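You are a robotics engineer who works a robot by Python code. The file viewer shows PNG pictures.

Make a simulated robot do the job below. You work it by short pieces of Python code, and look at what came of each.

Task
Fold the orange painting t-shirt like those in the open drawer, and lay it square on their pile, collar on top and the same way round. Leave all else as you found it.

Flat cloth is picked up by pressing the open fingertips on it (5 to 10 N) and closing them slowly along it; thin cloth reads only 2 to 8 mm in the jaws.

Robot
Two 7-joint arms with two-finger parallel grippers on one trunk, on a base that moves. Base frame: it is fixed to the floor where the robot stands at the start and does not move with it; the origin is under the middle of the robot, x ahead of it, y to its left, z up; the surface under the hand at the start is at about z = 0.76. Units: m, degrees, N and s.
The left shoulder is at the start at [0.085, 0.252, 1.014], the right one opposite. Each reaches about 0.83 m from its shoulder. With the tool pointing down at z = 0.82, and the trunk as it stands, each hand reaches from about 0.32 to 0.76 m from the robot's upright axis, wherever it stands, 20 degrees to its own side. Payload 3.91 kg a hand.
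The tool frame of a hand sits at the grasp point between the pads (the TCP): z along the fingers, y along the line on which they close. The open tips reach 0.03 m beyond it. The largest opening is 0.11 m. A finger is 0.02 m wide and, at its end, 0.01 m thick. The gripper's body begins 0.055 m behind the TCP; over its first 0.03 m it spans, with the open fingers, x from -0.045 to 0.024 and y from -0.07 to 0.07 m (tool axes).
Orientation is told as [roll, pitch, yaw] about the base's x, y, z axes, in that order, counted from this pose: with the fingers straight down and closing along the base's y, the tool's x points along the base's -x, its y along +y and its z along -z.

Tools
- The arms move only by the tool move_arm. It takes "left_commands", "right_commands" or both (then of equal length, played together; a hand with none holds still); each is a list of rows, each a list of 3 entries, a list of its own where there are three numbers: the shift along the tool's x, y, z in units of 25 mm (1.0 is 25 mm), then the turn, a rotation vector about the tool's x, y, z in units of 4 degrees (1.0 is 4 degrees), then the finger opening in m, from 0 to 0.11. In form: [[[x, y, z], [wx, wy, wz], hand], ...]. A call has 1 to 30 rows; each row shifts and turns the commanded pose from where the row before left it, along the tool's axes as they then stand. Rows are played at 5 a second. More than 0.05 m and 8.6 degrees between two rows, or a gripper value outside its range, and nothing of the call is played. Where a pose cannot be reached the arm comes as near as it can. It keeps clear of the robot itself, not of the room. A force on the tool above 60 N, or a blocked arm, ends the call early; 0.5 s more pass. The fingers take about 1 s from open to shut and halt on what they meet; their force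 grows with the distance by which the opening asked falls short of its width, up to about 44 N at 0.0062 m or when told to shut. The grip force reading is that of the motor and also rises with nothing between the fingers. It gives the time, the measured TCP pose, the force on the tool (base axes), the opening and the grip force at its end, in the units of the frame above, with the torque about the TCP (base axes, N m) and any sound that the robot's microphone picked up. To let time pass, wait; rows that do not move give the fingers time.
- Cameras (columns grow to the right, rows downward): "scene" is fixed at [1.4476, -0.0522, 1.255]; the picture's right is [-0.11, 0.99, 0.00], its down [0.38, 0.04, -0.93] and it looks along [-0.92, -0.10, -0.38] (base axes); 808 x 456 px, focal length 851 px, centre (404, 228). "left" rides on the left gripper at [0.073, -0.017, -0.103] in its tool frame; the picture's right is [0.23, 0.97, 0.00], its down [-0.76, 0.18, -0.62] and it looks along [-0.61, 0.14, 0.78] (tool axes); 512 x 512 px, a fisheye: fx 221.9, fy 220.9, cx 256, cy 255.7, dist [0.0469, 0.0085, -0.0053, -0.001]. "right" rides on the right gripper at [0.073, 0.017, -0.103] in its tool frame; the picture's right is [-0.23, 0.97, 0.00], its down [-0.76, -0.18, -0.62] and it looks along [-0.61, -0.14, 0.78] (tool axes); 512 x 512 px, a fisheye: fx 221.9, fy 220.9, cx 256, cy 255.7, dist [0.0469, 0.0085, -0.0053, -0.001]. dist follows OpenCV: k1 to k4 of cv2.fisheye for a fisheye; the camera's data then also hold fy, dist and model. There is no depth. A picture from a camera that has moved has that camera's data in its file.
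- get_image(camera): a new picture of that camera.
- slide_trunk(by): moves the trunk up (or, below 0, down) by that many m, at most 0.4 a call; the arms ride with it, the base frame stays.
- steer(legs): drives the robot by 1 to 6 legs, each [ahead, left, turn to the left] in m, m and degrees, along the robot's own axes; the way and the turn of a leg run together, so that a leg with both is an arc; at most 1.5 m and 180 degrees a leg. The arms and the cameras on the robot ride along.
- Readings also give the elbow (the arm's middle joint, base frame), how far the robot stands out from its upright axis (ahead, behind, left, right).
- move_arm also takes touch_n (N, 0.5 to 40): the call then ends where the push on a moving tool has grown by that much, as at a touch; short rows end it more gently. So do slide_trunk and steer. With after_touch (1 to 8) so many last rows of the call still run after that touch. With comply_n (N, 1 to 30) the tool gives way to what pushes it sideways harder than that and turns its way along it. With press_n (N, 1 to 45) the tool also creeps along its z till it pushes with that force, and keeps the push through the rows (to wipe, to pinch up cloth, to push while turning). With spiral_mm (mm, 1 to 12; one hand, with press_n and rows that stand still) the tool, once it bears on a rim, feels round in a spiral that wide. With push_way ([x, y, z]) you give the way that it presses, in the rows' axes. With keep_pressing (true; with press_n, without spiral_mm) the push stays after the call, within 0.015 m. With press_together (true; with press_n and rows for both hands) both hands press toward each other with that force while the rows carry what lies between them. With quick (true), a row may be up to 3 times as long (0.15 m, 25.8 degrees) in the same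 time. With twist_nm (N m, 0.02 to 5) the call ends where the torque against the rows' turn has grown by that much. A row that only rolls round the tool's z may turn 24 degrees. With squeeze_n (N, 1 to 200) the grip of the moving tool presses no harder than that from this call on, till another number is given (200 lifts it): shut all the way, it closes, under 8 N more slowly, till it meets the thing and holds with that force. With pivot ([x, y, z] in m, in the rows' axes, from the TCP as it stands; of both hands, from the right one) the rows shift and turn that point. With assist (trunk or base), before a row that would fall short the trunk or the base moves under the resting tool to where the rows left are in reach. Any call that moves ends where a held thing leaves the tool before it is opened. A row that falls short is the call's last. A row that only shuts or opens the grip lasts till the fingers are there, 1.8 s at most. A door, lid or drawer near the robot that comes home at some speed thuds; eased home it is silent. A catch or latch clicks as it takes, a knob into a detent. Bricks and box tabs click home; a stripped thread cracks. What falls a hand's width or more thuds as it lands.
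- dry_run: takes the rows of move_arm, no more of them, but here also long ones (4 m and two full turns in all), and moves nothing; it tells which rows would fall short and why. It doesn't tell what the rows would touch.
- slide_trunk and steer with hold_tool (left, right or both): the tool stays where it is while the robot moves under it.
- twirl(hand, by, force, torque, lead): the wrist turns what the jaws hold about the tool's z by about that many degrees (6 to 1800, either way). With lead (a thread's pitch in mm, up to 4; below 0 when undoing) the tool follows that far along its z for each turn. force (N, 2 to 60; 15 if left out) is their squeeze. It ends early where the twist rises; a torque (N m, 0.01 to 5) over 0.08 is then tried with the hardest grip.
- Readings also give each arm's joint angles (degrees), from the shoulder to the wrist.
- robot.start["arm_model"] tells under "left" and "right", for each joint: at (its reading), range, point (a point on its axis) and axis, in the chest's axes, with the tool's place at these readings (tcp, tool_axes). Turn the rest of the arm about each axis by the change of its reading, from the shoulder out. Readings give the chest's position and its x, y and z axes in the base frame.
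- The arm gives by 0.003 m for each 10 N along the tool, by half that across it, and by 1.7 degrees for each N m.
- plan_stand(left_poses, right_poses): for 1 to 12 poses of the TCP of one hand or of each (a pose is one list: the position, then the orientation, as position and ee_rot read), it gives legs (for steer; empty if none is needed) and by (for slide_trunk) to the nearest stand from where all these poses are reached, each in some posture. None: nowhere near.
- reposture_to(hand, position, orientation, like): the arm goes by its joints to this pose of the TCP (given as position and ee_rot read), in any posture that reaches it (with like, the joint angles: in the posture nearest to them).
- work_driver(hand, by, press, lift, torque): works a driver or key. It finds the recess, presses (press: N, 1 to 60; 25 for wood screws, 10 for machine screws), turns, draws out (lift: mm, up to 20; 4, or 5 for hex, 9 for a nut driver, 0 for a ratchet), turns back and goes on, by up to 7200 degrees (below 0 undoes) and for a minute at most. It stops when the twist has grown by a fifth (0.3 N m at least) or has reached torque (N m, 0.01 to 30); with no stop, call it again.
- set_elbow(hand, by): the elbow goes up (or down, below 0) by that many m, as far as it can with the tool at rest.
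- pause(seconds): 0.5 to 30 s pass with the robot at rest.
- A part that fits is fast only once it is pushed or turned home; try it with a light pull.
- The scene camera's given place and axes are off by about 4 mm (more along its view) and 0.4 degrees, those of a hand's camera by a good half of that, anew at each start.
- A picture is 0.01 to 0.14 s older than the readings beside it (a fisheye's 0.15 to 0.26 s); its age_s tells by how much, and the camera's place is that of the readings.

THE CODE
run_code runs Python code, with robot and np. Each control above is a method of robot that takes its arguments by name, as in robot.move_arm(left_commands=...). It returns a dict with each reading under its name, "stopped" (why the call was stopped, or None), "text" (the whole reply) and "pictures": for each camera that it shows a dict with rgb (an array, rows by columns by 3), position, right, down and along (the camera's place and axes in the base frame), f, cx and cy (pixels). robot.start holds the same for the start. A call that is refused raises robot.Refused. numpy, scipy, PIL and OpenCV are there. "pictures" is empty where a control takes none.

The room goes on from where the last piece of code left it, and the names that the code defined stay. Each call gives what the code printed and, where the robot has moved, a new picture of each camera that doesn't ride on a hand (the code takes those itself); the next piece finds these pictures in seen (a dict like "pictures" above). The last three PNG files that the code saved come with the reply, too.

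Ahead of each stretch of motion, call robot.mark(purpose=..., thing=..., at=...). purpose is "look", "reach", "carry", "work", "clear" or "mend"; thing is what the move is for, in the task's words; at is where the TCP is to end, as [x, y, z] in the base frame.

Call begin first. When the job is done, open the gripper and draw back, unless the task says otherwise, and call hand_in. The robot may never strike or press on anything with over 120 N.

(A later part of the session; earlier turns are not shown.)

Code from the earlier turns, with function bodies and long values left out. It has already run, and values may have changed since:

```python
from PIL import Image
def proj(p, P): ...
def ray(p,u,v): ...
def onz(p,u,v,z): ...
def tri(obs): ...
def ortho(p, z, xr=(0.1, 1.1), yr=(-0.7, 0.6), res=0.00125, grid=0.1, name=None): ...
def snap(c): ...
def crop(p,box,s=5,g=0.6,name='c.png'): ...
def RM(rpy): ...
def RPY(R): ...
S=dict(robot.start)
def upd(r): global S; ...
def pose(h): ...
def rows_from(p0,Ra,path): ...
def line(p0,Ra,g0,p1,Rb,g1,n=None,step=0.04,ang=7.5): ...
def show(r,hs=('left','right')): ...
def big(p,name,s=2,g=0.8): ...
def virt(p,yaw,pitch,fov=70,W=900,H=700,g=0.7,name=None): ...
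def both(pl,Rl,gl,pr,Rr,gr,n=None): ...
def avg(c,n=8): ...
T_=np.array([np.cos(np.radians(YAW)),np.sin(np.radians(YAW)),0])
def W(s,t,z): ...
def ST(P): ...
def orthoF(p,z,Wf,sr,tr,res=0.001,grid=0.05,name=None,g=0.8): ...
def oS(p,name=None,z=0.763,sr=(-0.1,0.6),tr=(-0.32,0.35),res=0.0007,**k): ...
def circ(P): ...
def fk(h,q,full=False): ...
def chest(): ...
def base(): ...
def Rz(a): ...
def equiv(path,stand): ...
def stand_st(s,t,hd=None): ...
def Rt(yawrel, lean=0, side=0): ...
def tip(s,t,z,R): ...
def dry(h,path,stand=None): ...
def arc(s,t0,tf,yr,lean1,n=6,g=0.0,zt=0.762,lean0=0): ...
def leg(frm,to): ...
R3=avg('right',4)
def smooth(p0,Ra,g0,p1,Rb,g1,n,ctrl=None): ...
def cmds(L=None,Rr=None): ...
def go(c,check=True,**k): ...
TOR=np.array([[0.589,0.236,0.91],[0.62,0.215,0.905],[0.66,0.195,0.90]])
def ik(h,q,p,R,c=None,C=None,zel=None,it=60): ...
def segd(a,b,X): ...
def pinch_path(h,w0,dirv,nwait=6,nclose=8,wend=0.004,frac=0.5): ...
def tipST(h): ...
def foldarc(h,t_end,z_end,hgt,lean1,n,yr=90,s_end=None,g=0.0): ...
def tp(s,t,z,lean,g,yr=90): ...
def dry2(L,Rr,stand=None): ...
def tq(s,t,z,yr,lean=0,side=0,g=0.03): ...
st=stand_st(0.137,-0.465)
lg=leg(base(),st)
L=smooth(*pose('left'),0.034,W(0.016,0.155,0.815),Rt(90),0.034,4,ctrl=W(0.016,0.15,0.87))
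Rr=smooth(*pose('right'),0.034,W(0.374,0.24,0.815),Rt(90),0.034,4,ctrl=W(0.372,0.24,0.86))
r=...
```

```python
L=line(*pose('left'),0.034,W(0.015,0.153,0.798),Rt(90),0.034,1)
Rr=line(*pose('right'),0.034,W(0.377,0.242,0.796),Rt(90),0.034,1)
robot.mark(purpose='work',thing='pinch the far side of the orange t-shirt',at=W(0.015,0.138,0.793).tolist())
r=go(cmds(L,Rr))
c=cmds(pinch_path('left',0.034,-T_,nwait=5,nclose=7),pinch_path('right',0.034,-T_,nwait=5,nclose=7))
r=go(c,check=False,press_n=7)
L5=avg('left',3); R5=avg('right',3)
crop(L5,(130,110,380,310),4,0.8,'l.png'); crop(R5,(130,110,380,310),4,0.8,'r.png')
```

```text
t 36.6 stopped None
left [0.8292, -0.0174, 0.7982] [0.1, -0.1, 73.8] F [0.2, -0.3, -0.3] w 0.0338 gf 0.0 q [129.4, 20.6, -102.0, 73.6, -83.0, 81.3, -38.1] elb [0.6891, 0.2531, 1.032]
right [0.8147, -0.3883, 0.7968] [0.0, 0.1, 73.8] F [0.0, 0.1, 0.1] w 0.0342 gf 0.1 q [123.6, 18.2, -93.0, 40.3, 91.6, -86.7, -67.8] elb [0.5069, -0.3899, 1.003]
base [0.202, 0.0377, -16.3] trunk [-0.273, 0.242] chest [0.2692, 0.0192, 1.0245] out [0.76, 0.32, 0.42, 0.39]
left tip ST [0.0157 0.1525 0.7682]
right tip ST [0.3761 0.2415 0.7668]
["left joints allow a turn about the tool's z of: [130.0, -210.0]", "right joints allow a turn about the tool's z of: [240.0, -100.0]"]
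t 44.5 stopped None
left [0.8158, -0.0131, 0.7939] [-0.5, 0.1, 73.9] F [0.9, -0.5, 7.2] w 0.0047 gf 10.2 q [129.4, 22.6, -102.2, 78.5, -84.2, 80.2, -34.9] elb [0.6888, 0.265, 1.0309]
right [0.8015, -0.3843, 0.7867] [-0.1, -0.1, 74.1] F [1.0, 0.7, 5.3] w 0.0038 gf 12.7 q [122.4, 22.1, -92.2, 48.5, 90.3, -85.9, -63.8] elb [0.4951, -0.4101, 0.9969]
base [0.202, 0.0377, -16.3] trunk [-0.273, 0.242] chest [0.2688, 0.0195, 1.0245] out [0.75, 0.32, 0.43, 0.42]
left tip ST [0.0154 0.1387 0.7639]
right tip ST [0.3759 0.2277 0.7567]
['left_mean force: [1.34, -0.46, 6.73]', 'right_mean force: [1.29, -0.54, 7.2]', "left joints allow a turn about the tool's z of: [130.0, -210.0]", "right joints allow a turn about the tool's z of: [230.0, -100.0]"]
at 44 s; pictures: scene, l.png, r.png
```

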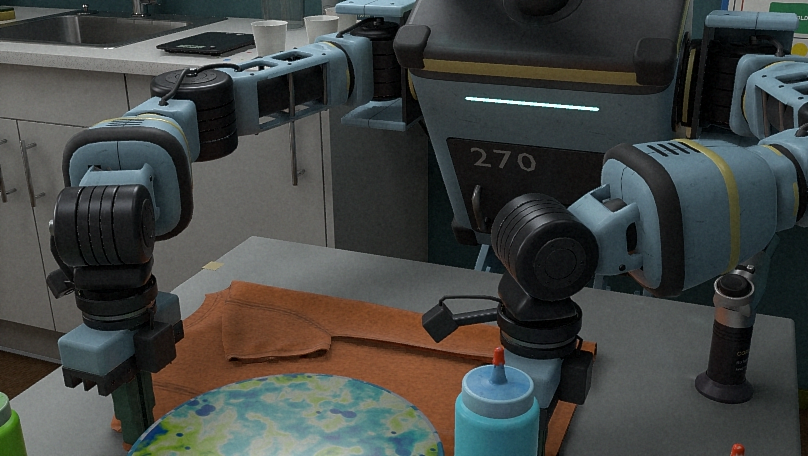

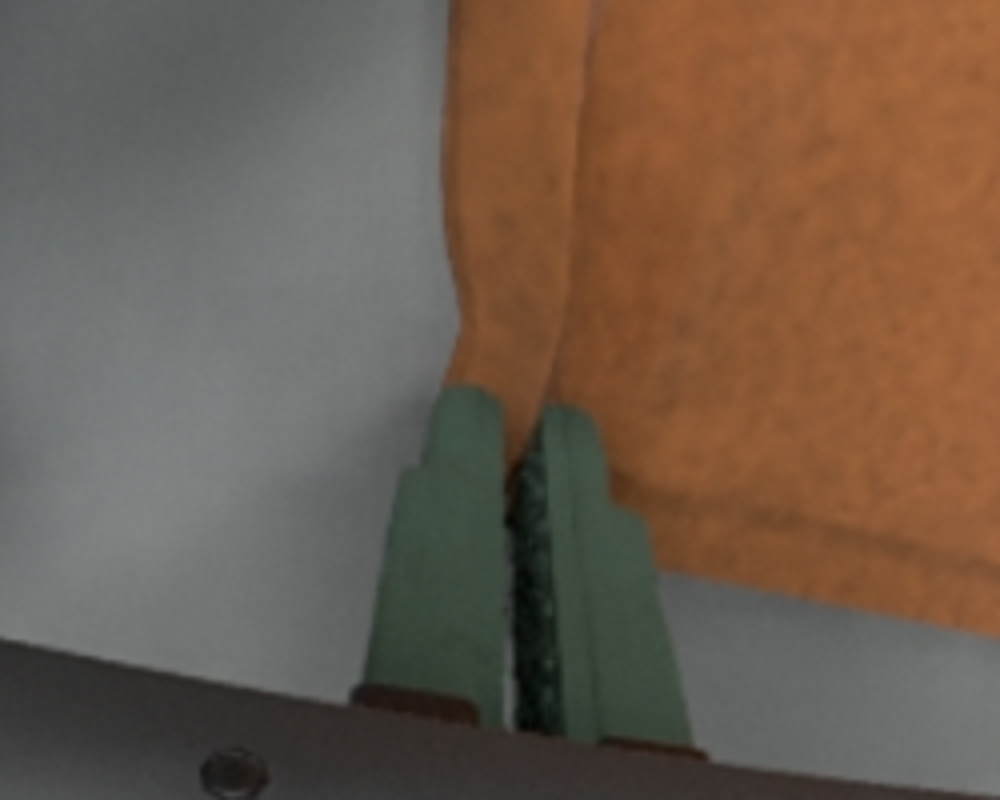

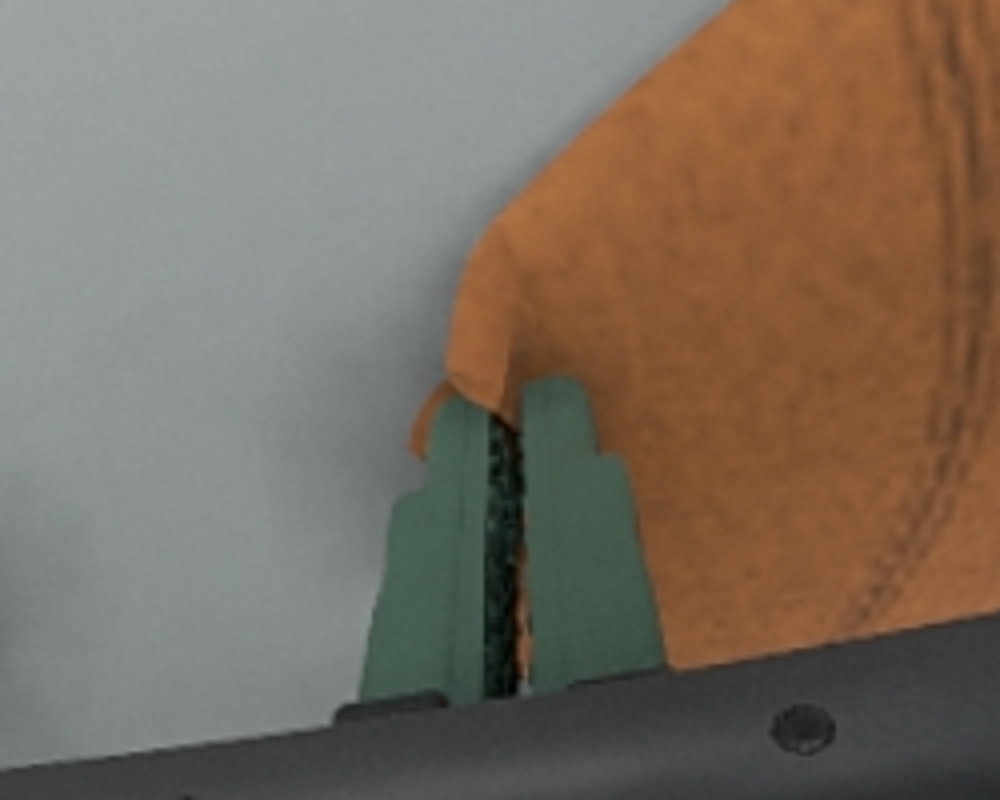

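```python
L=foldarc('left',0.046,0.777,0.036,24,16); Rr=foldarc('right',-0.018,0.776,0.098,24,16)
q=S['left_joint angles']; ds=[]
for p_,R_,g in L[1::2]:
    q,e,P=ik('left',q,p_,R_); ds.append(round(segd(P[3],P[5],TOR),3))
print(ds,P[3],P[5])
if min(ds)>0.085:
    robot.mark(purpose='work',thing='fold the far side of the orange t-shirt inward',at=L[-1][0].tolist())
    r=go(cmds(L,Rr))
    if r:
        L6=avg('left',3); R6=avg('right',3); SC=avg('scene',3); big(L6,'l.png'); big(R6,'r.png')
        im=np.hstack([oS(L6,z=0.767,sr=(-0.04,0.22),tr=(-0.14,0.16),res=0.0005,grid=0.02),oS(R6,z=0.763,sr=(0.22,0.54),tr=(-0.14,0.16),res=0.0005,grid=0.02)]); Image.fromarray(im).save('o1.png')
```

```text
[np.float64(0.143), np.float64(0.15), np.float64(0.153), np.float64(0.153), np.float64(0.148), np.float64(0.141), np.float64(0.13), np.float64(0.116)] [0.67676605 0.33326717 1.05762516] [0.64098414 0.03721913 0.97790685]
t 48.1 stopped None
left [0.7148, 0.0157, 0.8004] [-23.8, 0.0, 73.9] F [0.6, 0.1, 0.4] w 0.0046 gf 10.0 q [134.6, 34.1, -108.1, 122.1, -114.5, 75.1, 3.2] elb [0.678, 0.3329, 1.053]
right [0.5527, -0.313, 0.8005] [-23.8, 0.1, 73.7] F [0.2, 0.2, 0.5] w 0.0038 gf 12.9 q [122.7, 62.4, -96.8, 140.3, 58.9, -81.1, -8.7] elb [0.31, -0.5479, 1.0028]
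base [0.202, 0.0377, -16.3] trunk [-0.273, 0.242] chest [0.2693, 0.0191, 1.0255] out [0.52, 0.32, 0.48, 0.6]
left tip ST [0.0156 0.0456 0.773 ]
right tip ST [ 0.3765 -0.019   0.7731]
["left joints allow a turn about the tool's z of: [190.0, -200.0]", "right joints allow a turn about the tool's z of: [190.0, -170.0]"]
at 48 s; pictures: scene, l.png, r.png, o1.png
```

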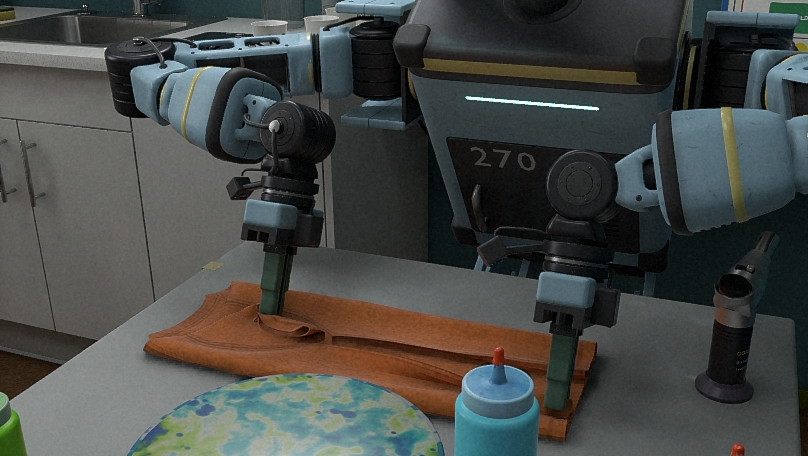

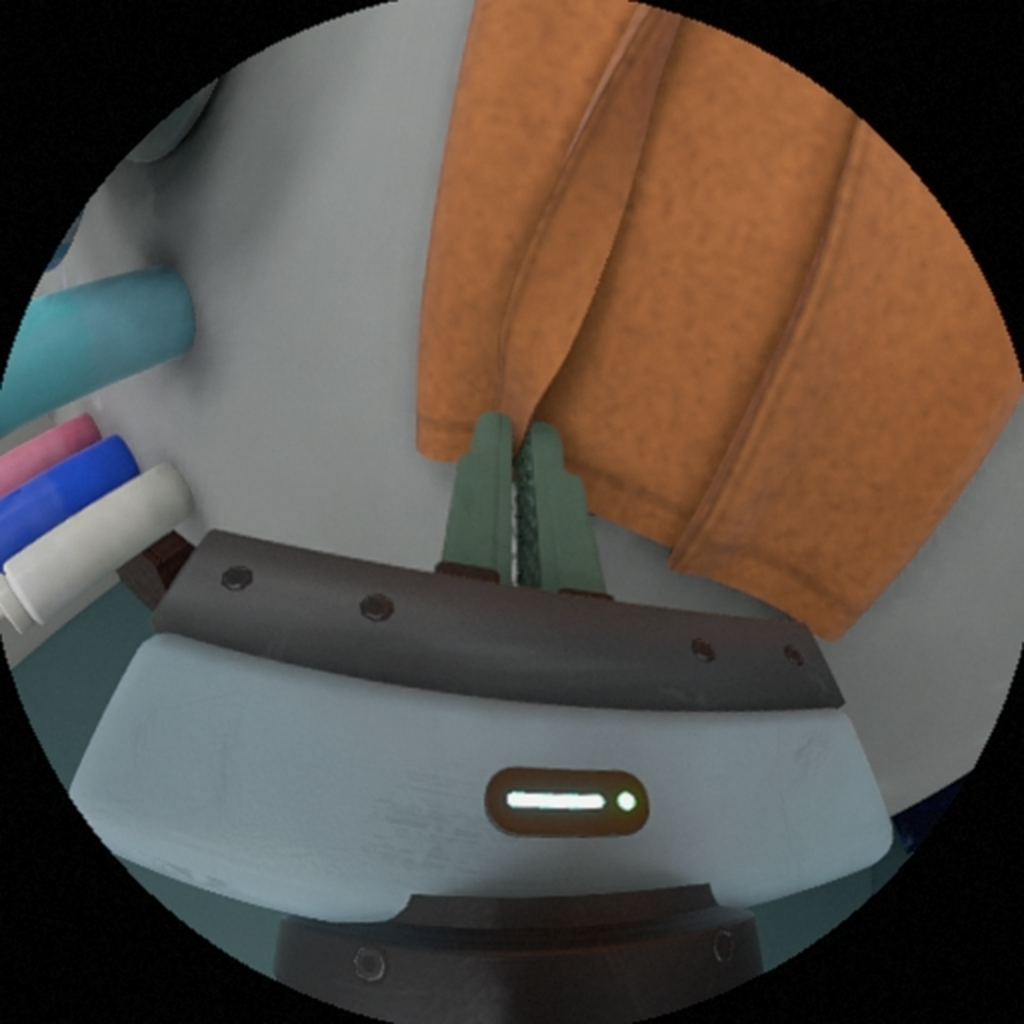

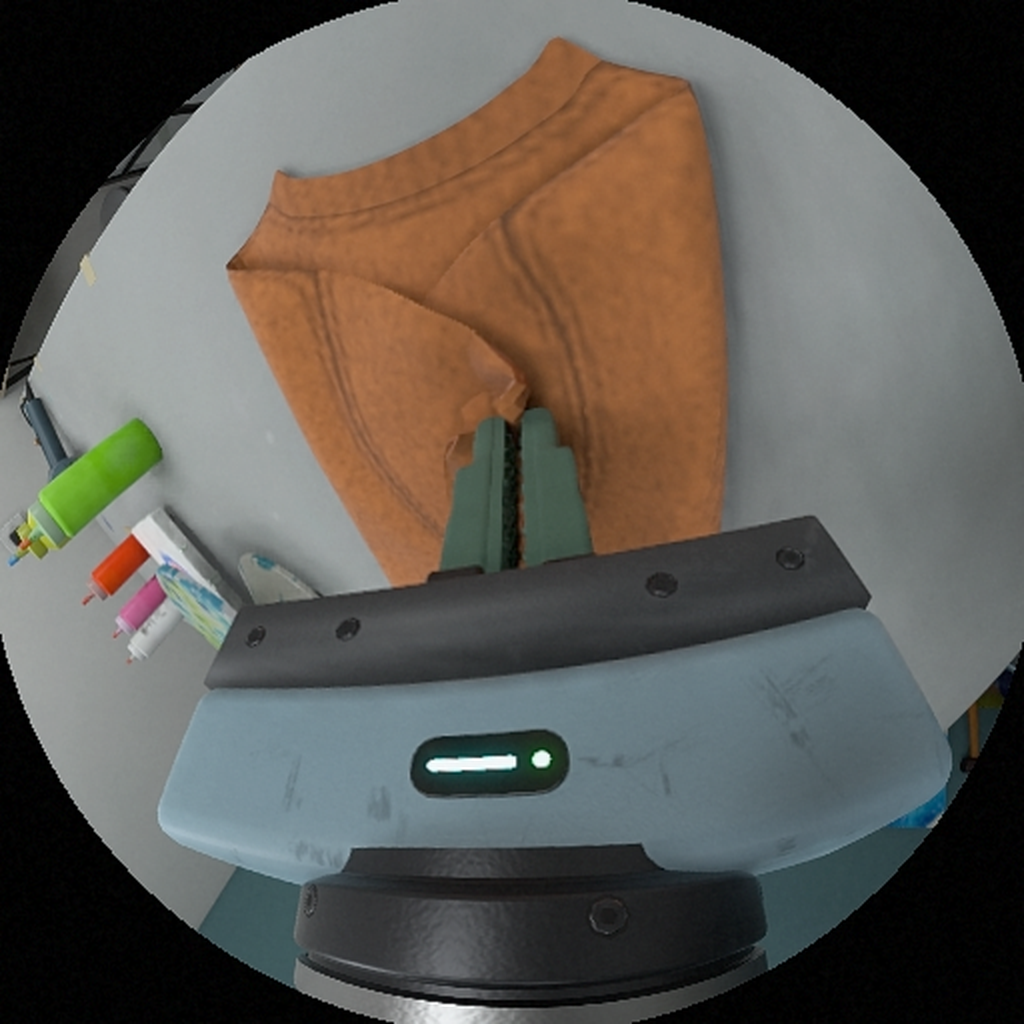

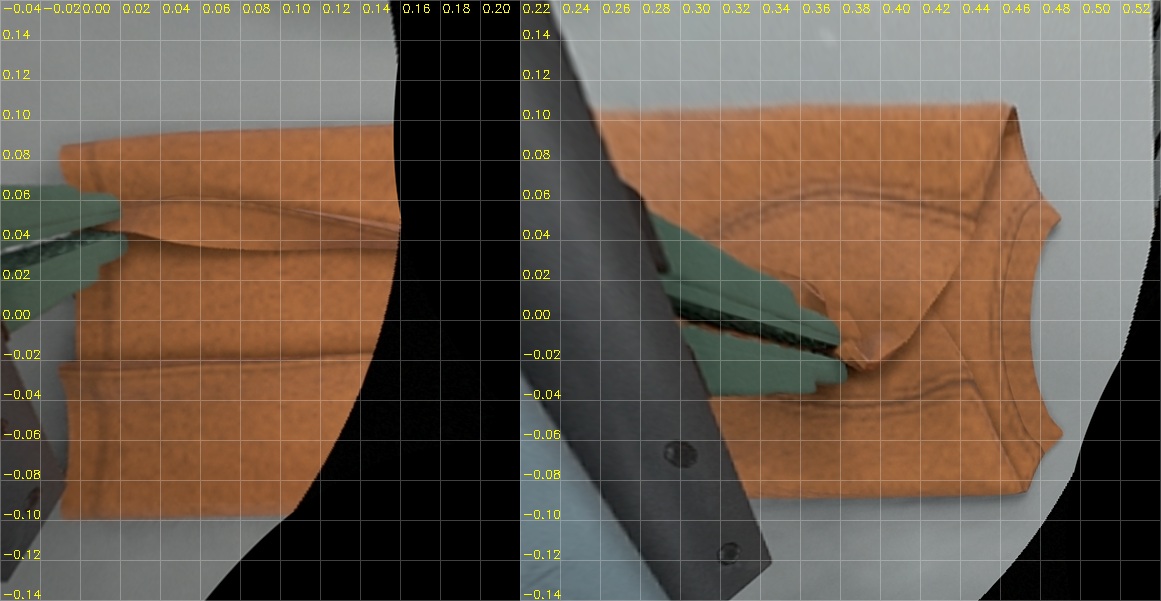

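```python
crop(SC,(120,260,360,390),5,0.7,'c1.png'); crop(SC,(500,320,620,450),6,0.7,'c2.png')
for nm,o in {'shF':[(SC,143.5,349),(R6,114,133)],'shN':[(SC,232,282),(R6,344.5,41)],'neckF':[(SC,149,334),(R6,138,85.5)],'neckN':[(SC,204,295),(R6,279,19)],'hemN':[(SC,597,343),(L6,418,320)],'hemF':[(SC,565,433),(L6,208.5,228)]}.items():
    X,e=tri(o); print(nm,ST(X).round(3),e, ST(onz(*o[0],0.768)).round(3), ST(onz(*o[1],0.768)).round(3))
# pile size again, from the three right-hand views
V4=virt(R3,-36,-28,40,1100,850,name='v1.png')
```

```text
shF [0.466 0.097 0.768] [0. 0.] [0.465 0.098 0.768] [0.466 0.097 0.768]
shN [ 0.47  -0.087  0.768] [0.0016 0.0016] [ 0.469 -0.087  0.768] [ 0.472 -0.086  0.768]
neckF [0.491 0.055 0.76 ] [0.0003 0.0003] [0.481 0.067 0.768] [0.488 0.046 0.768]
neckN [ 0.492 -0.056  0.759] [0.0001 0.0001] [ 0.481 -0.041  0.768] [ 0.489 -0.059  0.768]
hemN [-0.004 -0.096  0.774] [0.0015 0.0015] [-0.003 -0.11   0.768] [-0.007 -0.099  0.768]
hemF [-0.008  0.082  0.774] [0.0006 0.0006] [-0.007  0.073  0.768] [-0.012  0.086  0.768]
at 48 s; pictures: c1.png, c2.png, v1.png
```

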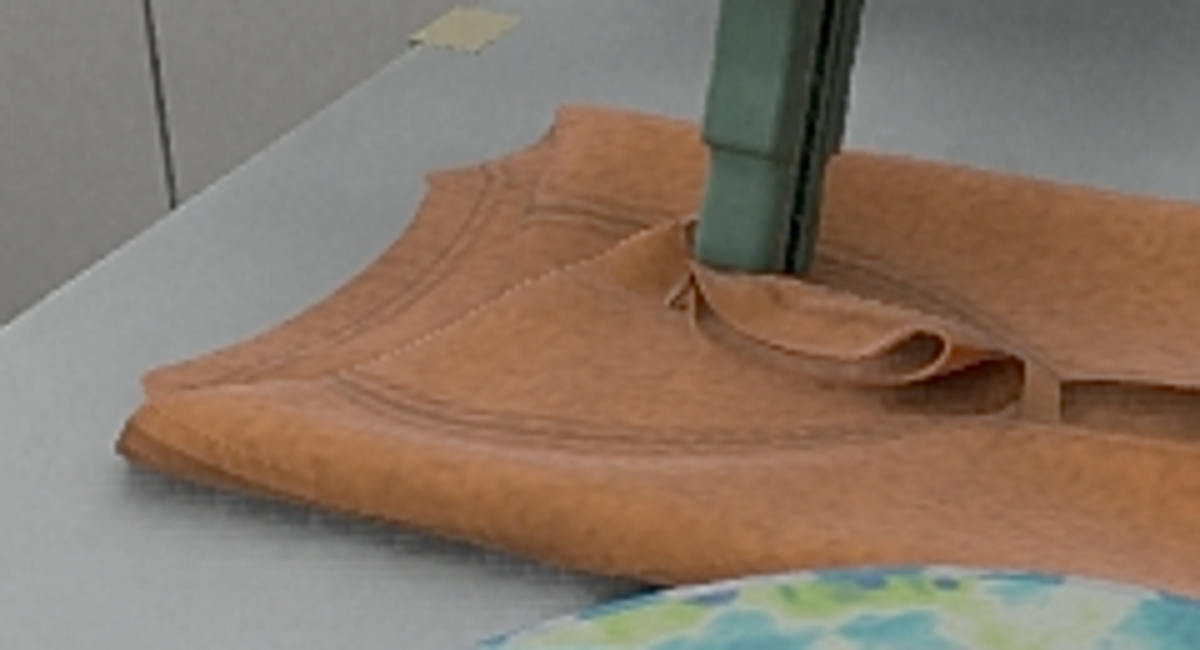

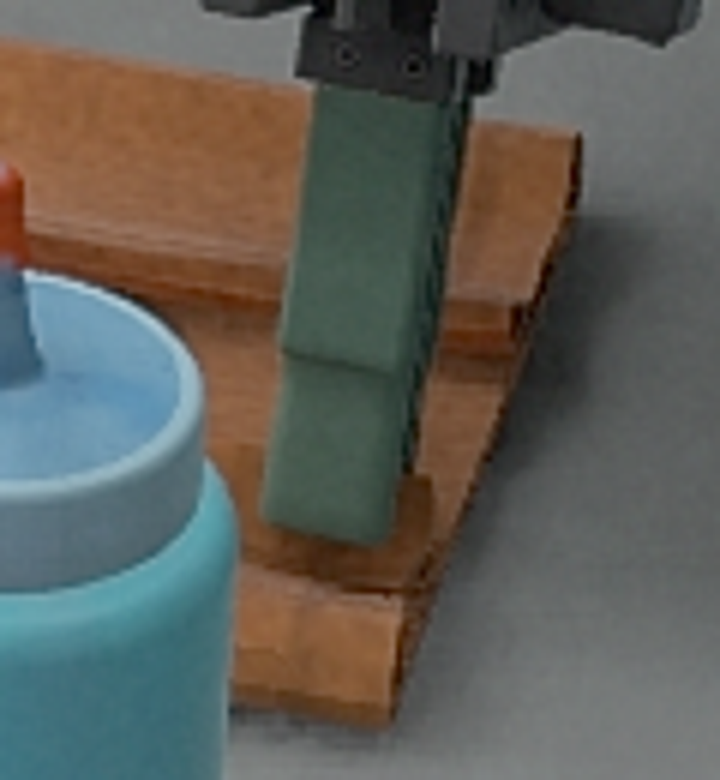

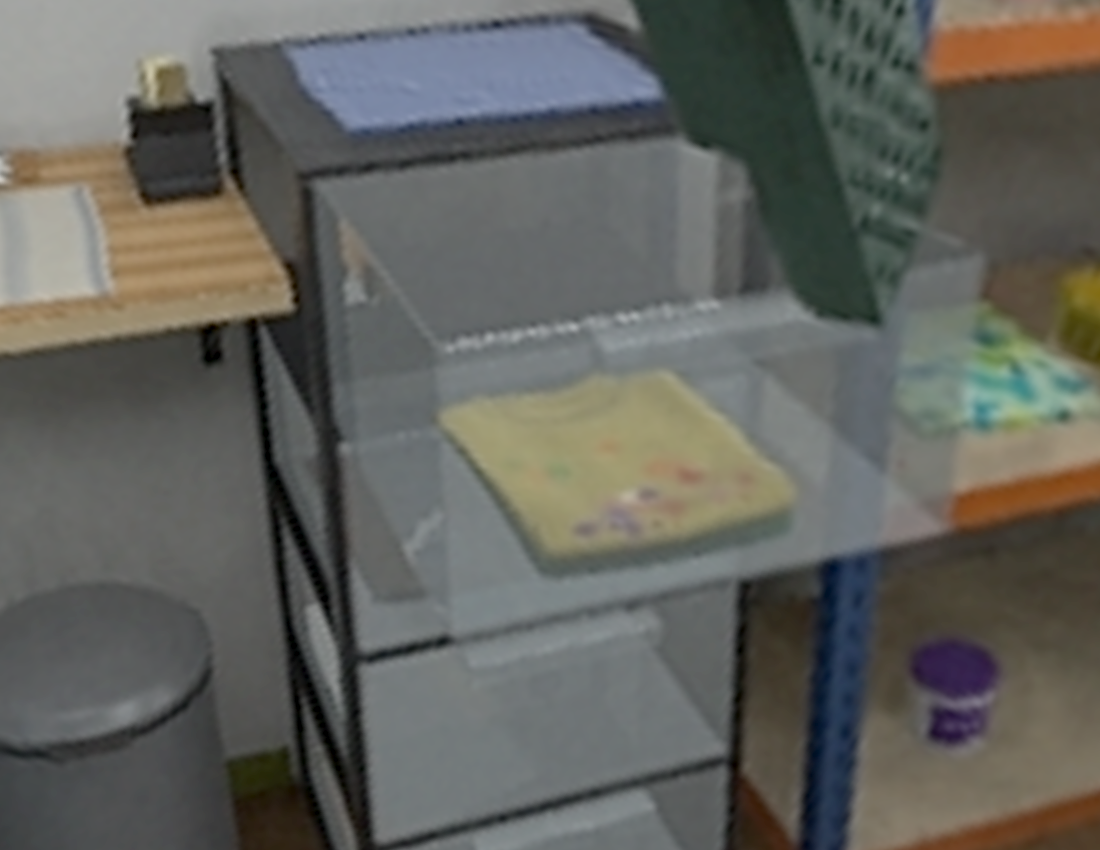

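```python
a=tipST('left'); b=tipST('right')
L=[tp(a[0]+0.002,a[1]+0.003,a[2],24,0),tp(a[0]+0.002,a[1],a[2]+0.002,24,0.014),tp(a[0]+0.002,a[1]-0.006,a[2]+0.005,24,0.026),tp(a[0]+0.002,a[1]-0.012,a[2]+0.010,22,0.034),
   tp(a[0],a[1]-0.018,a[2]+0.016,20,0.034),tp(a[0],a[1]-0.026,a[2]+0.026,18,0.034),tp(a[0],a[1]-0.036,a[2]+0.038,16,0.034),tp(a[0],a[1]-0.046,a[2]+0.052,15,0.036),tp(a[0],a[1]-0.056,a[2]+0.068,14,0.038),tp(a[0],a[1]-0.066,a[2]+0.085,13,0.04),tp(a[0],a[1]-0.074,a[2]+0.10,12,0.04)]
Rr=[tp(b[0],b[1]-0.002,b[2]+0.001,22,0),tp(b[0],b[1]-0.004,b[2]+0.002,17,0.012),tp(b[0],b[1]-0.006,b[2]+0.003,12,0.020),tp(b[0]-0.002,b[1]-0.012,b[2]+0.003,7,0.022),
   tp(b[0]-0.004,b[1]-0.022,b[2]+0.003,3,0.022),tp(b[0]-0.006,b[1]-0.034,b[2]+0.004,0,0.022),tp(b[0]-0.008,b[1]-0.046,b[2]+0.007,-3,0.022),tp(b[0]-0.01,b[1]-0.056,b[2]+0.018,-4,0.022),tp(b[0]-0.016,b[1]-0.056,b[2]+0.045,-4,0.028),tp(b[0]-0.028,b[1]-0.044,b[2]+0.075,-4,0.034),tp(b[0]-0.045,b[1]-0.02,b[2]+0.10,-4,0.04)]
robot.mark(purpose='clear',thing='far side of the orange t-shirt',at=L[-1][0].tolist())
r=go(cmds(L,Rr))
if r:
    L7=avg('left',3); R7=avg('right',3); SC=avg('scene',3); big(R7,'r.png'); crop(SC,(130,260,620,450),3,0.7,'c1.png')
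    im=np.hstack([oS(L7,z=0.767,sr=(-0.04,0.22),tr=(-0.14,0.16),res=0.0005,grid=0.02),oS(R7,z=0.765,sr=(0.22,0.54),tr=(-0.14,0.16),res=0.0005,grid=0.02)]); Image.fromarray(im).save('o1.png')
```

```text
t 51.0 stopped None
left [0.6495, 0.0343, 0.9025] [-11.7, -0.2, 73.9] F [0.4, 0.3, -0.3] w 0.0396 gf 0.0 q [145.0, 36.4, -96.6, 126.7, -85.7, 84.9, -0.3] elb [0.662, 0.349, 1.1081]
right [0.5597, -0.2685, 0.9036] [4.1, -0.1, 73.9] F [0.0, -0.2, -0.2] w 0.0398 gf 0.1 q [134.7, 48.1, -86.5, 120.8, 105.1, -96.9, -16.2] elb [0.3828, -0.513, 1.0562]
base [0.202, 0.0376, -16.3] trunk [-0.273, 0.242] chest [0.2692, 0.0187, 1.0248] out [0.49, 0.32, 0.49, 0.55]
left tip ST [ 0.0158 -0.0284  0.8731]
right tip ST [ 0.3317 -0.0389  0.8737]
["left joints allow a turn about the tool's z of: [170.0, -170.0]", "right joints allow a turn about the tool's z of: [190.0, -160.0]"]
at 51 s; pictures: scene, r.png, c1.png, o1.png
```

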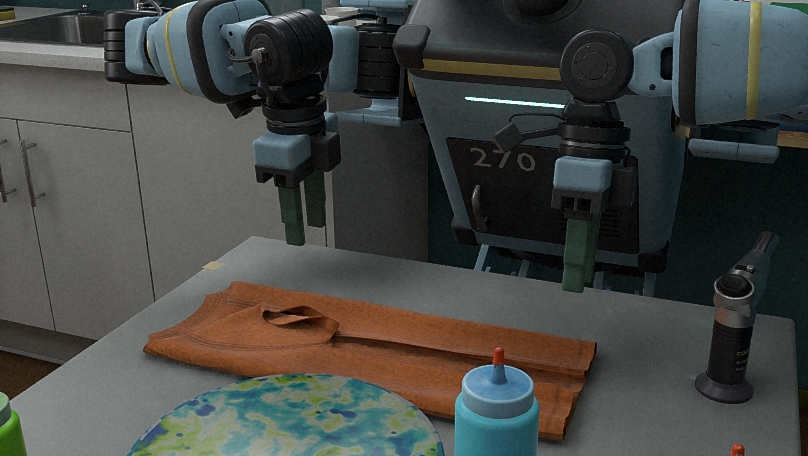

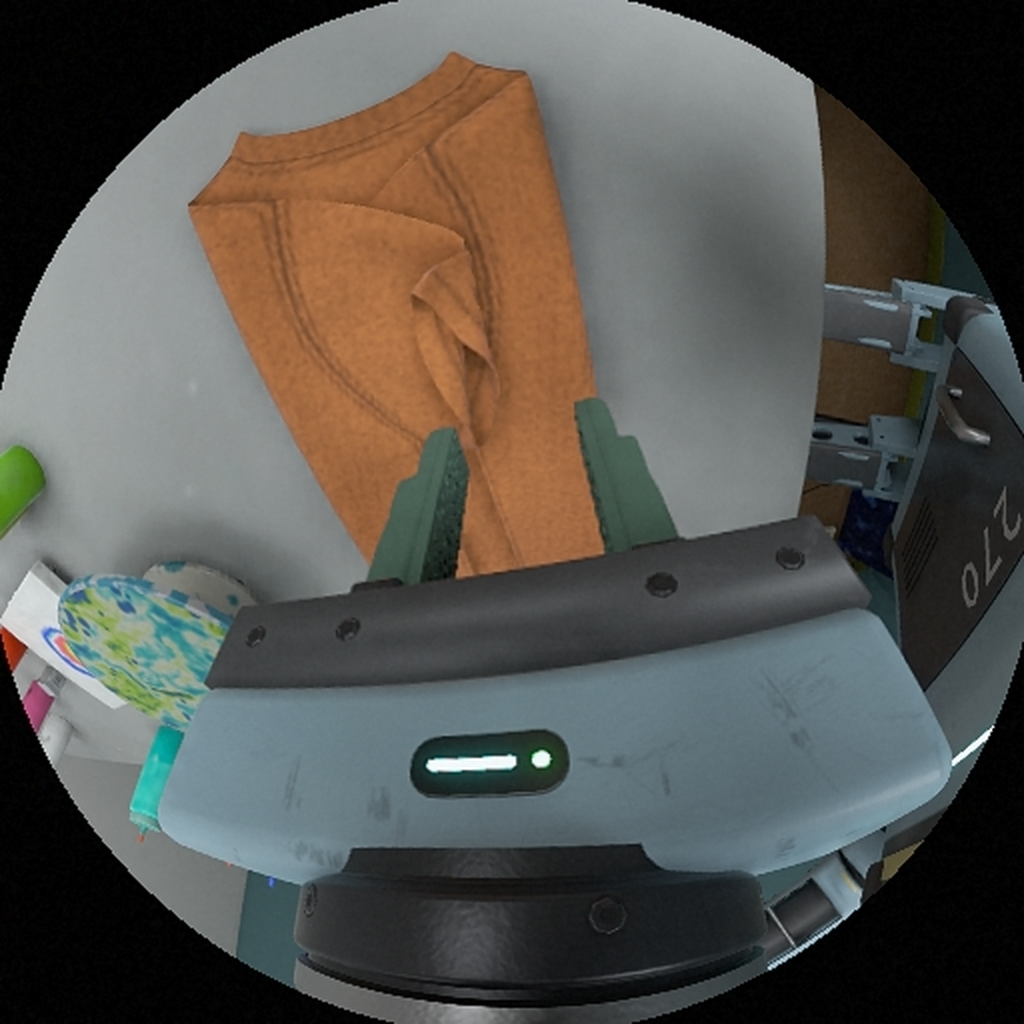

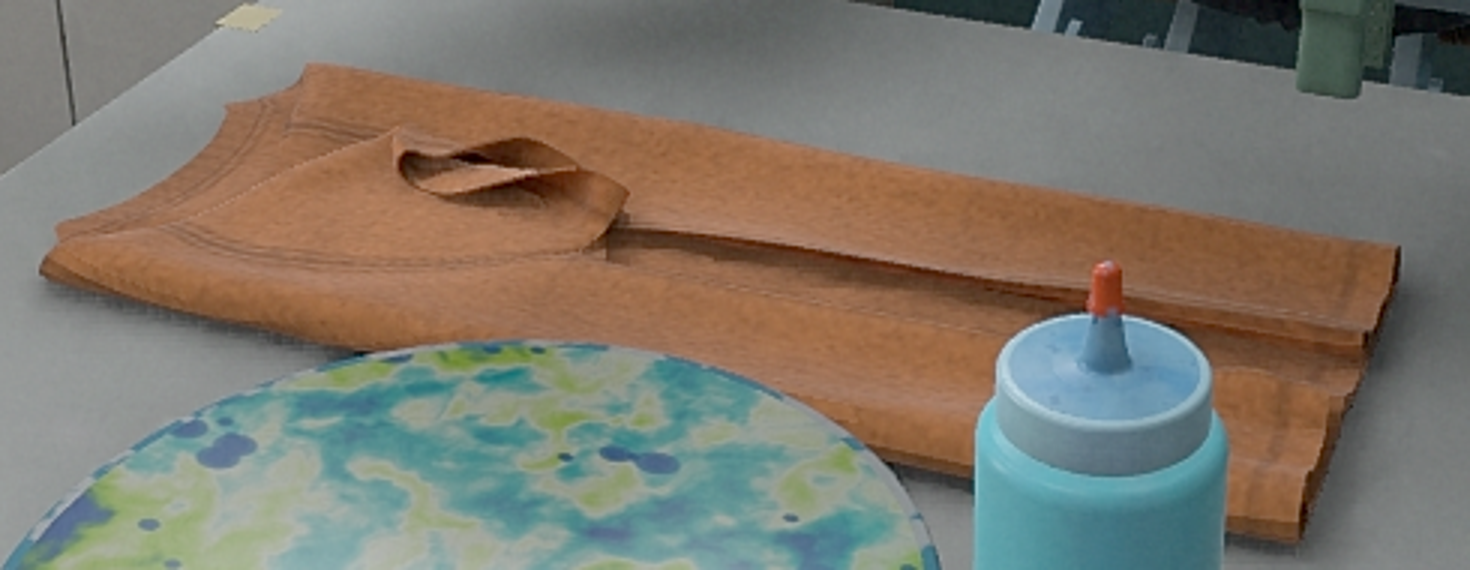

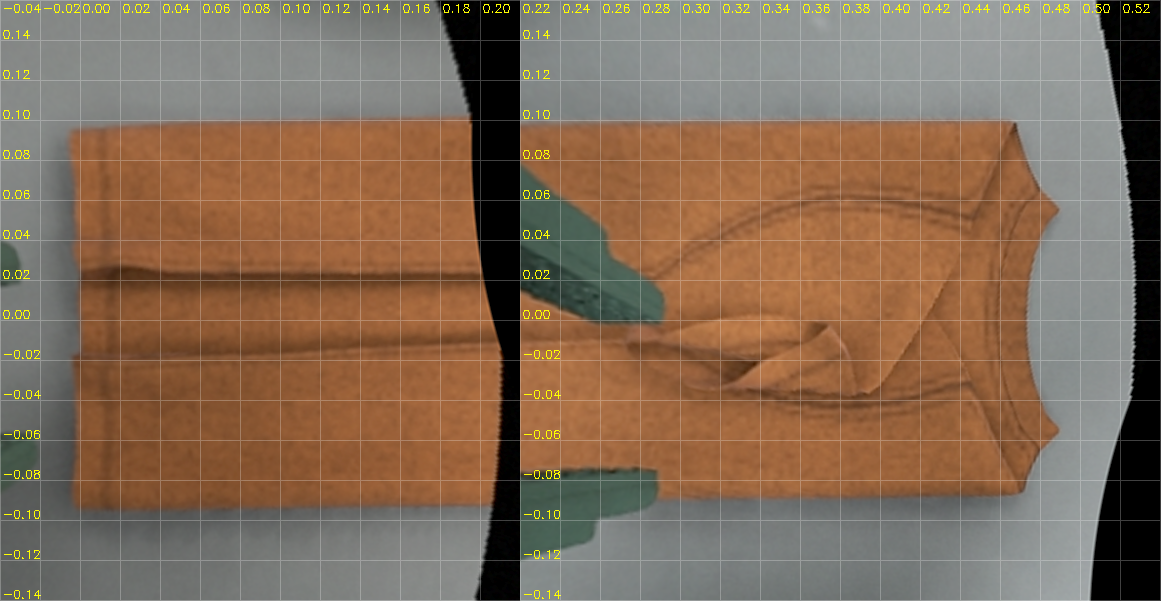

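```python
crop(SC,(245,290,355,355),11,0.7,'c1.png'); R7=avg('right',8); crop(R7,(180,100,280,240),8,0.8,'c2.png')
for nm,o in {'tip':[(SC,130+405/3,260+185/3),(R7,414/2,294/2)],'loop top':[(SC,130+398/3,260+128/3),(R7,468/2,245/2)],'cuff bump':[(SC,130+530/3,260+138/3),(R7,496/2,365/2)],'lower':[(SC,130+628/3,260+192/3),(R7,478/2,445/2)]}.items():
    X,e=tri(o); print(nm,ST(X).round(3),e)
```

```text
tip [ 0.372 -0.006  0.77 ] [0.0018 0.0018]
loop top [ 0.391 -0.038  0.776] [0.0007 0.0007]
cuff bump [ 0.329 -0.036  0.785] [0.0006 0.0006]
lower [ 0.279 -0.016  0.78 ] [0.0029 0.0029]
at 51 s; pictures: c1.png, c2.png
```

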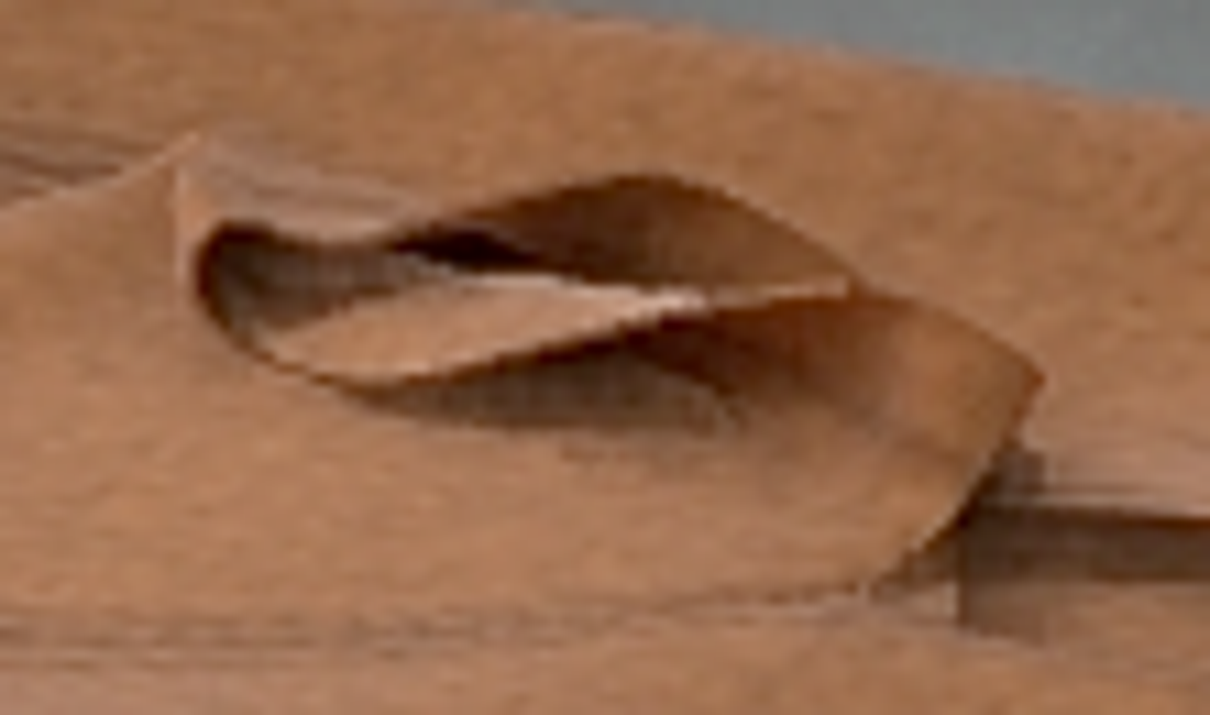

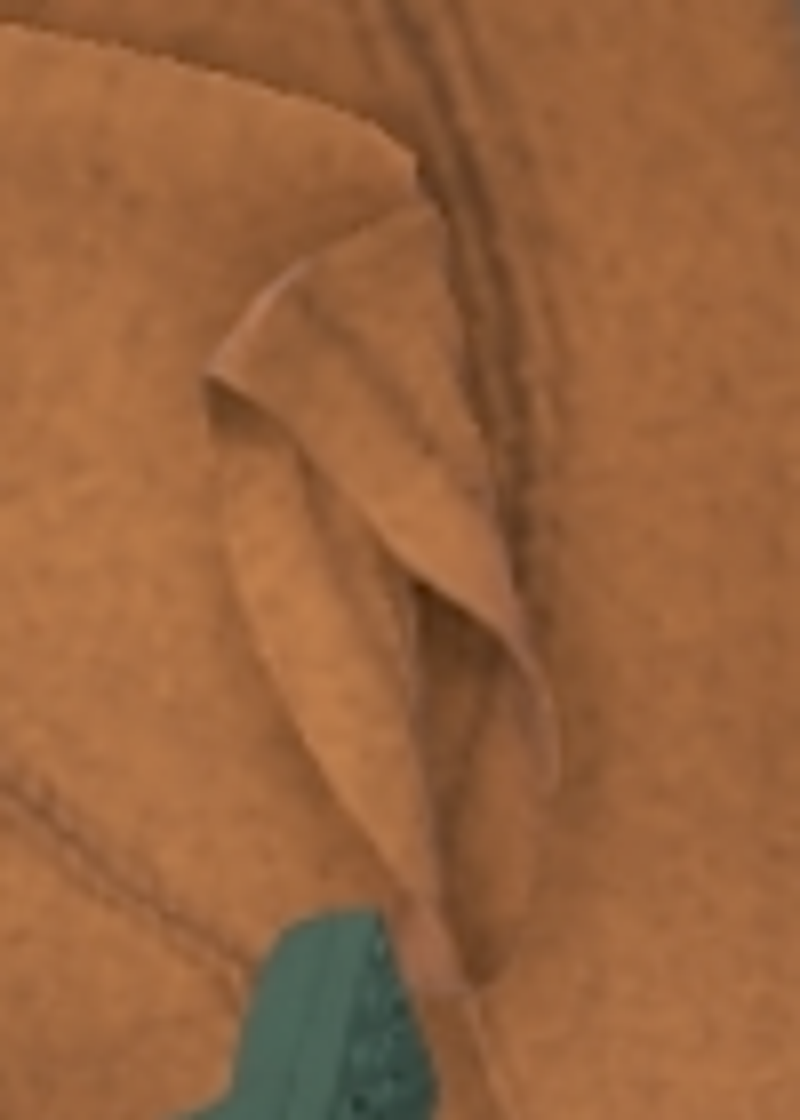

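```python
s_=0.364
Rr=[tp(0.34,-0.012,0.853,-5,0.026),tp(0.35,0.012,0.826,-7,0.012),tp(0.36,0.026,0.798,-9,0.0),tp(s_,0.031,0.779,-10,0.0),tp(s_,0.027,0.771,-10,0.0)]
Rr+=[tp(s_+0.004*k/7,0.027-0.011*k,0.7695,-10,0.0) for k in range(1,8)]
Rr+=[tp(0.368,-0.060,0.774,-9,0.0),tp(0.367,-0.068,0.786,-8,0.0),tp(0.36,-0.066,0.812,-6,0.012),tp(0.345,-0.05,0.843,-5,0.026),tp(0.32,-0.025,0.868,-5,0.04)]
robot.mark(purpose='work',thing='smooth the far sleeve of the orange t-shirt flat',at=Rr[-1][0].tolist())
r=go(cmds(None,Rr))
if r:
    R8=avg('right',4); SC=avg('scene',4); crop(R8,(80,20,330,290),4,0.8,'r.png'); crop(SC,(180,265,400,385),6,0.7,'c1.png'); oS(R8,'o1.png',z=0.765,sr=(0.22,0.54),tr=(-0.14,0.16),res=0.0005,grid=0.02)
```

```text
t 54.9 stopped None
left [0.6498, 0.0344, 0.9022] [-11.7, -0.2, 73.9] F [0.0, 0.0, -0.2] w 0.0396 gf 0.1 q [145.0, 36.4, -96.6, 126.7, -85.7, 84.9, -0.3] elb [0.6619, 0.348, 1.1082]
right [0.5769, -0.2615, 0.8972] [5.2, -0.2, 73.9] F [-0.2, 0.0, -0.1] w 0.0406 gf 0.0 q [134.4, 45.1, -88.0, 116.8, 104.9, -96.1, -17.4] elb [0.3979, -0.5042, 1.0561]
base [0.202, 0.0377, -16.3] trunk [-0.273, 0.242] chest [0.2694, 0.0189, 1.0248] out [0.51, 0.32, 0.49, 0.53]
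left tip ST [ 0.0156 -0.0281  0.8728]
right tip ST [ 0.3201 -0.0249  0.8673]
["right joints allow a turn about the tool's z of: [190.0, -150.0]"]
at 55 s; pictures: scene, r.png, c1.png, o1.png
```

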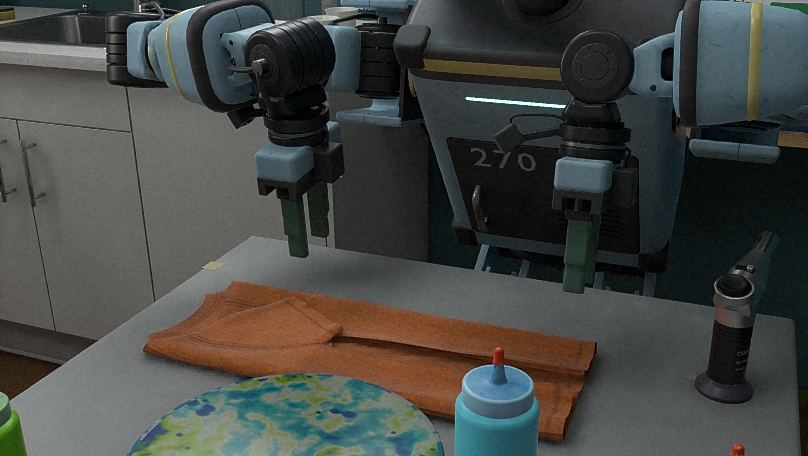

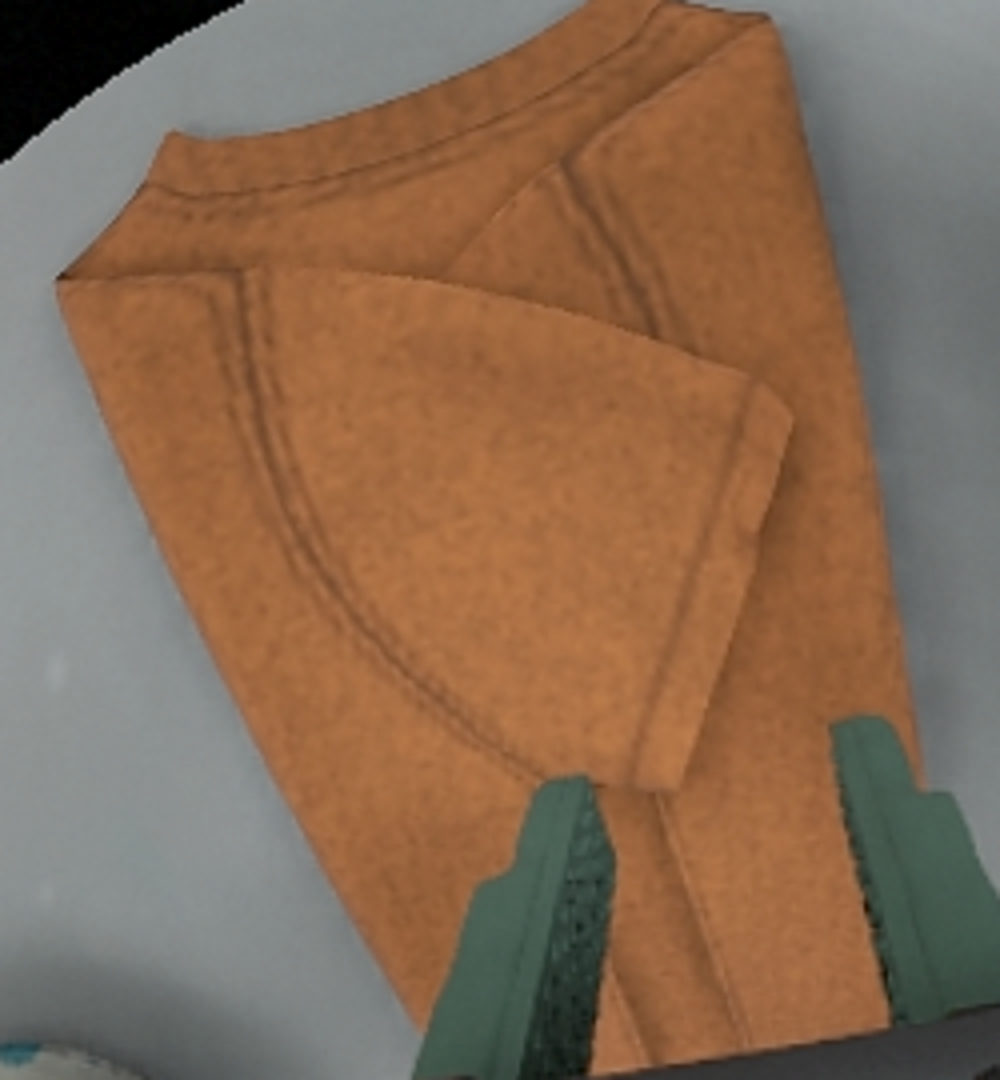

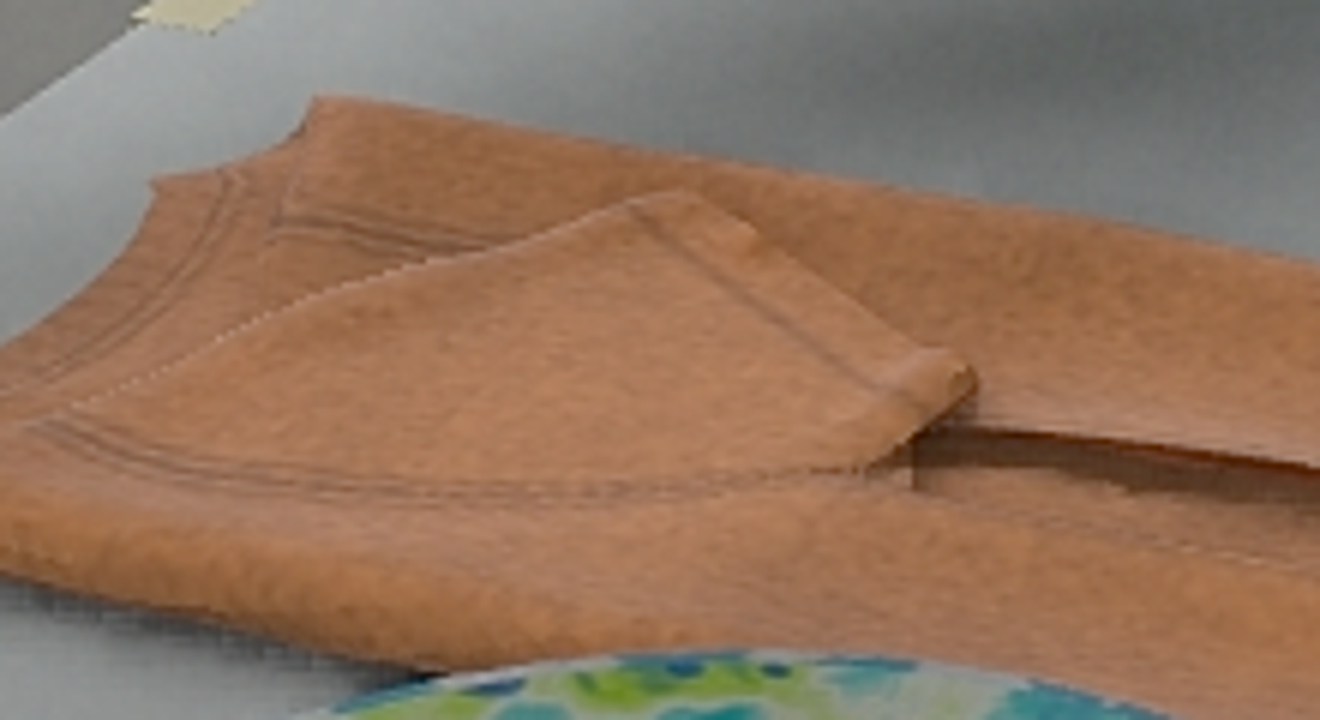

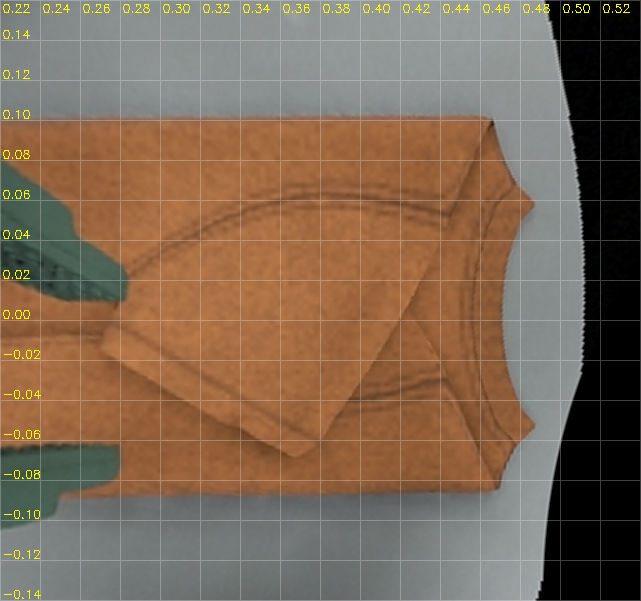

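```python
for ll,rl in ((8,-2),(10,-4),(14,-5)):
    pL=tq(0.026,-0.068,0.795,180,ll); pR=tq(0.026,0.072,0.795,180,rl)
    L=smooth(*pose('left'),0.04,pL[0],pL[1],0.042,14,ctrl=W(0.02,-0.085,0.88))
    Rr=smooth(*pose('right'),0.04,pR[0],pR[1],0.042,14,ctrl=W(0.06,0.09,0.91))
    t=robot.dry_run(**cmds(L+[tq(0.026,-0.068,0.765,180,ll)],Rr+[tq(0.026,0.072,0.762,180,rl)]))['text']; print(ll,rl,t[:300])
    if 'short' not in t: break
if 'short' not in t:
    robot.mark(purpose='reach',thing='hem corners of the orange t-shirt',at=pL[0].tolist())
    r=go(cmds(L,Rr))
    L9=avg('left',3); R9=avg('right',3); big(L9,'l.png'); big(R9,'r.png')
    im=np.hstack([oS(L9,z=0.769,sr=(-0.06,0.16),tr=(-0.14,0.14),res=0.0004,grid=0.02),oS(R9,z=0.766,sr=(-0.06,0.16),tr=(-0.14,0.14),res=0.0004,grid=0.02)]); Image.fromarray(im).save('o1.png')
```

```text
8 -2 every row is in reach
t 58.2 stopped None
left [0.6109, 0.0342, 0.8245] [0.1, 7.9, 164.3] F [0.2, 0.3, 0.0] w 0.0426 gf 0.0 q [139.2, 33.5, -104.4, 132.2, -93.6, 78.3, 98.8] elb [0.675, 0.3302, 1.0781]
right [0.75, -0.0048, 0.8243] [0.2, -1.7, 163.9] F [0.1, -0.1, 0.0] w 0.0406 gf 0.0 q [125.4, -9.6, -90.5, 60.2, 92.1, -90.5, -110.3] elb [0.5489, -0.235, 1.0149]
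base [0.202, 0.0377, -16.3] trunk [-0.273, 0.242] chest [0.2693, 0.0187, 1.0245] out [0.64, 0.32, 0.48, 0.32]
left tip ST [ 0.0267 -0.0674  0.7948]
right tip ST [0.0257 0.0721 0.7943]
["left joints allow a turn about the tool's z of: [270.0, -70.0]", "right joints allow a turn about the tool's z of: [280.0, -60.0]"]
at 58 s; pictures: scene, l.png, r.png, o1.png
```

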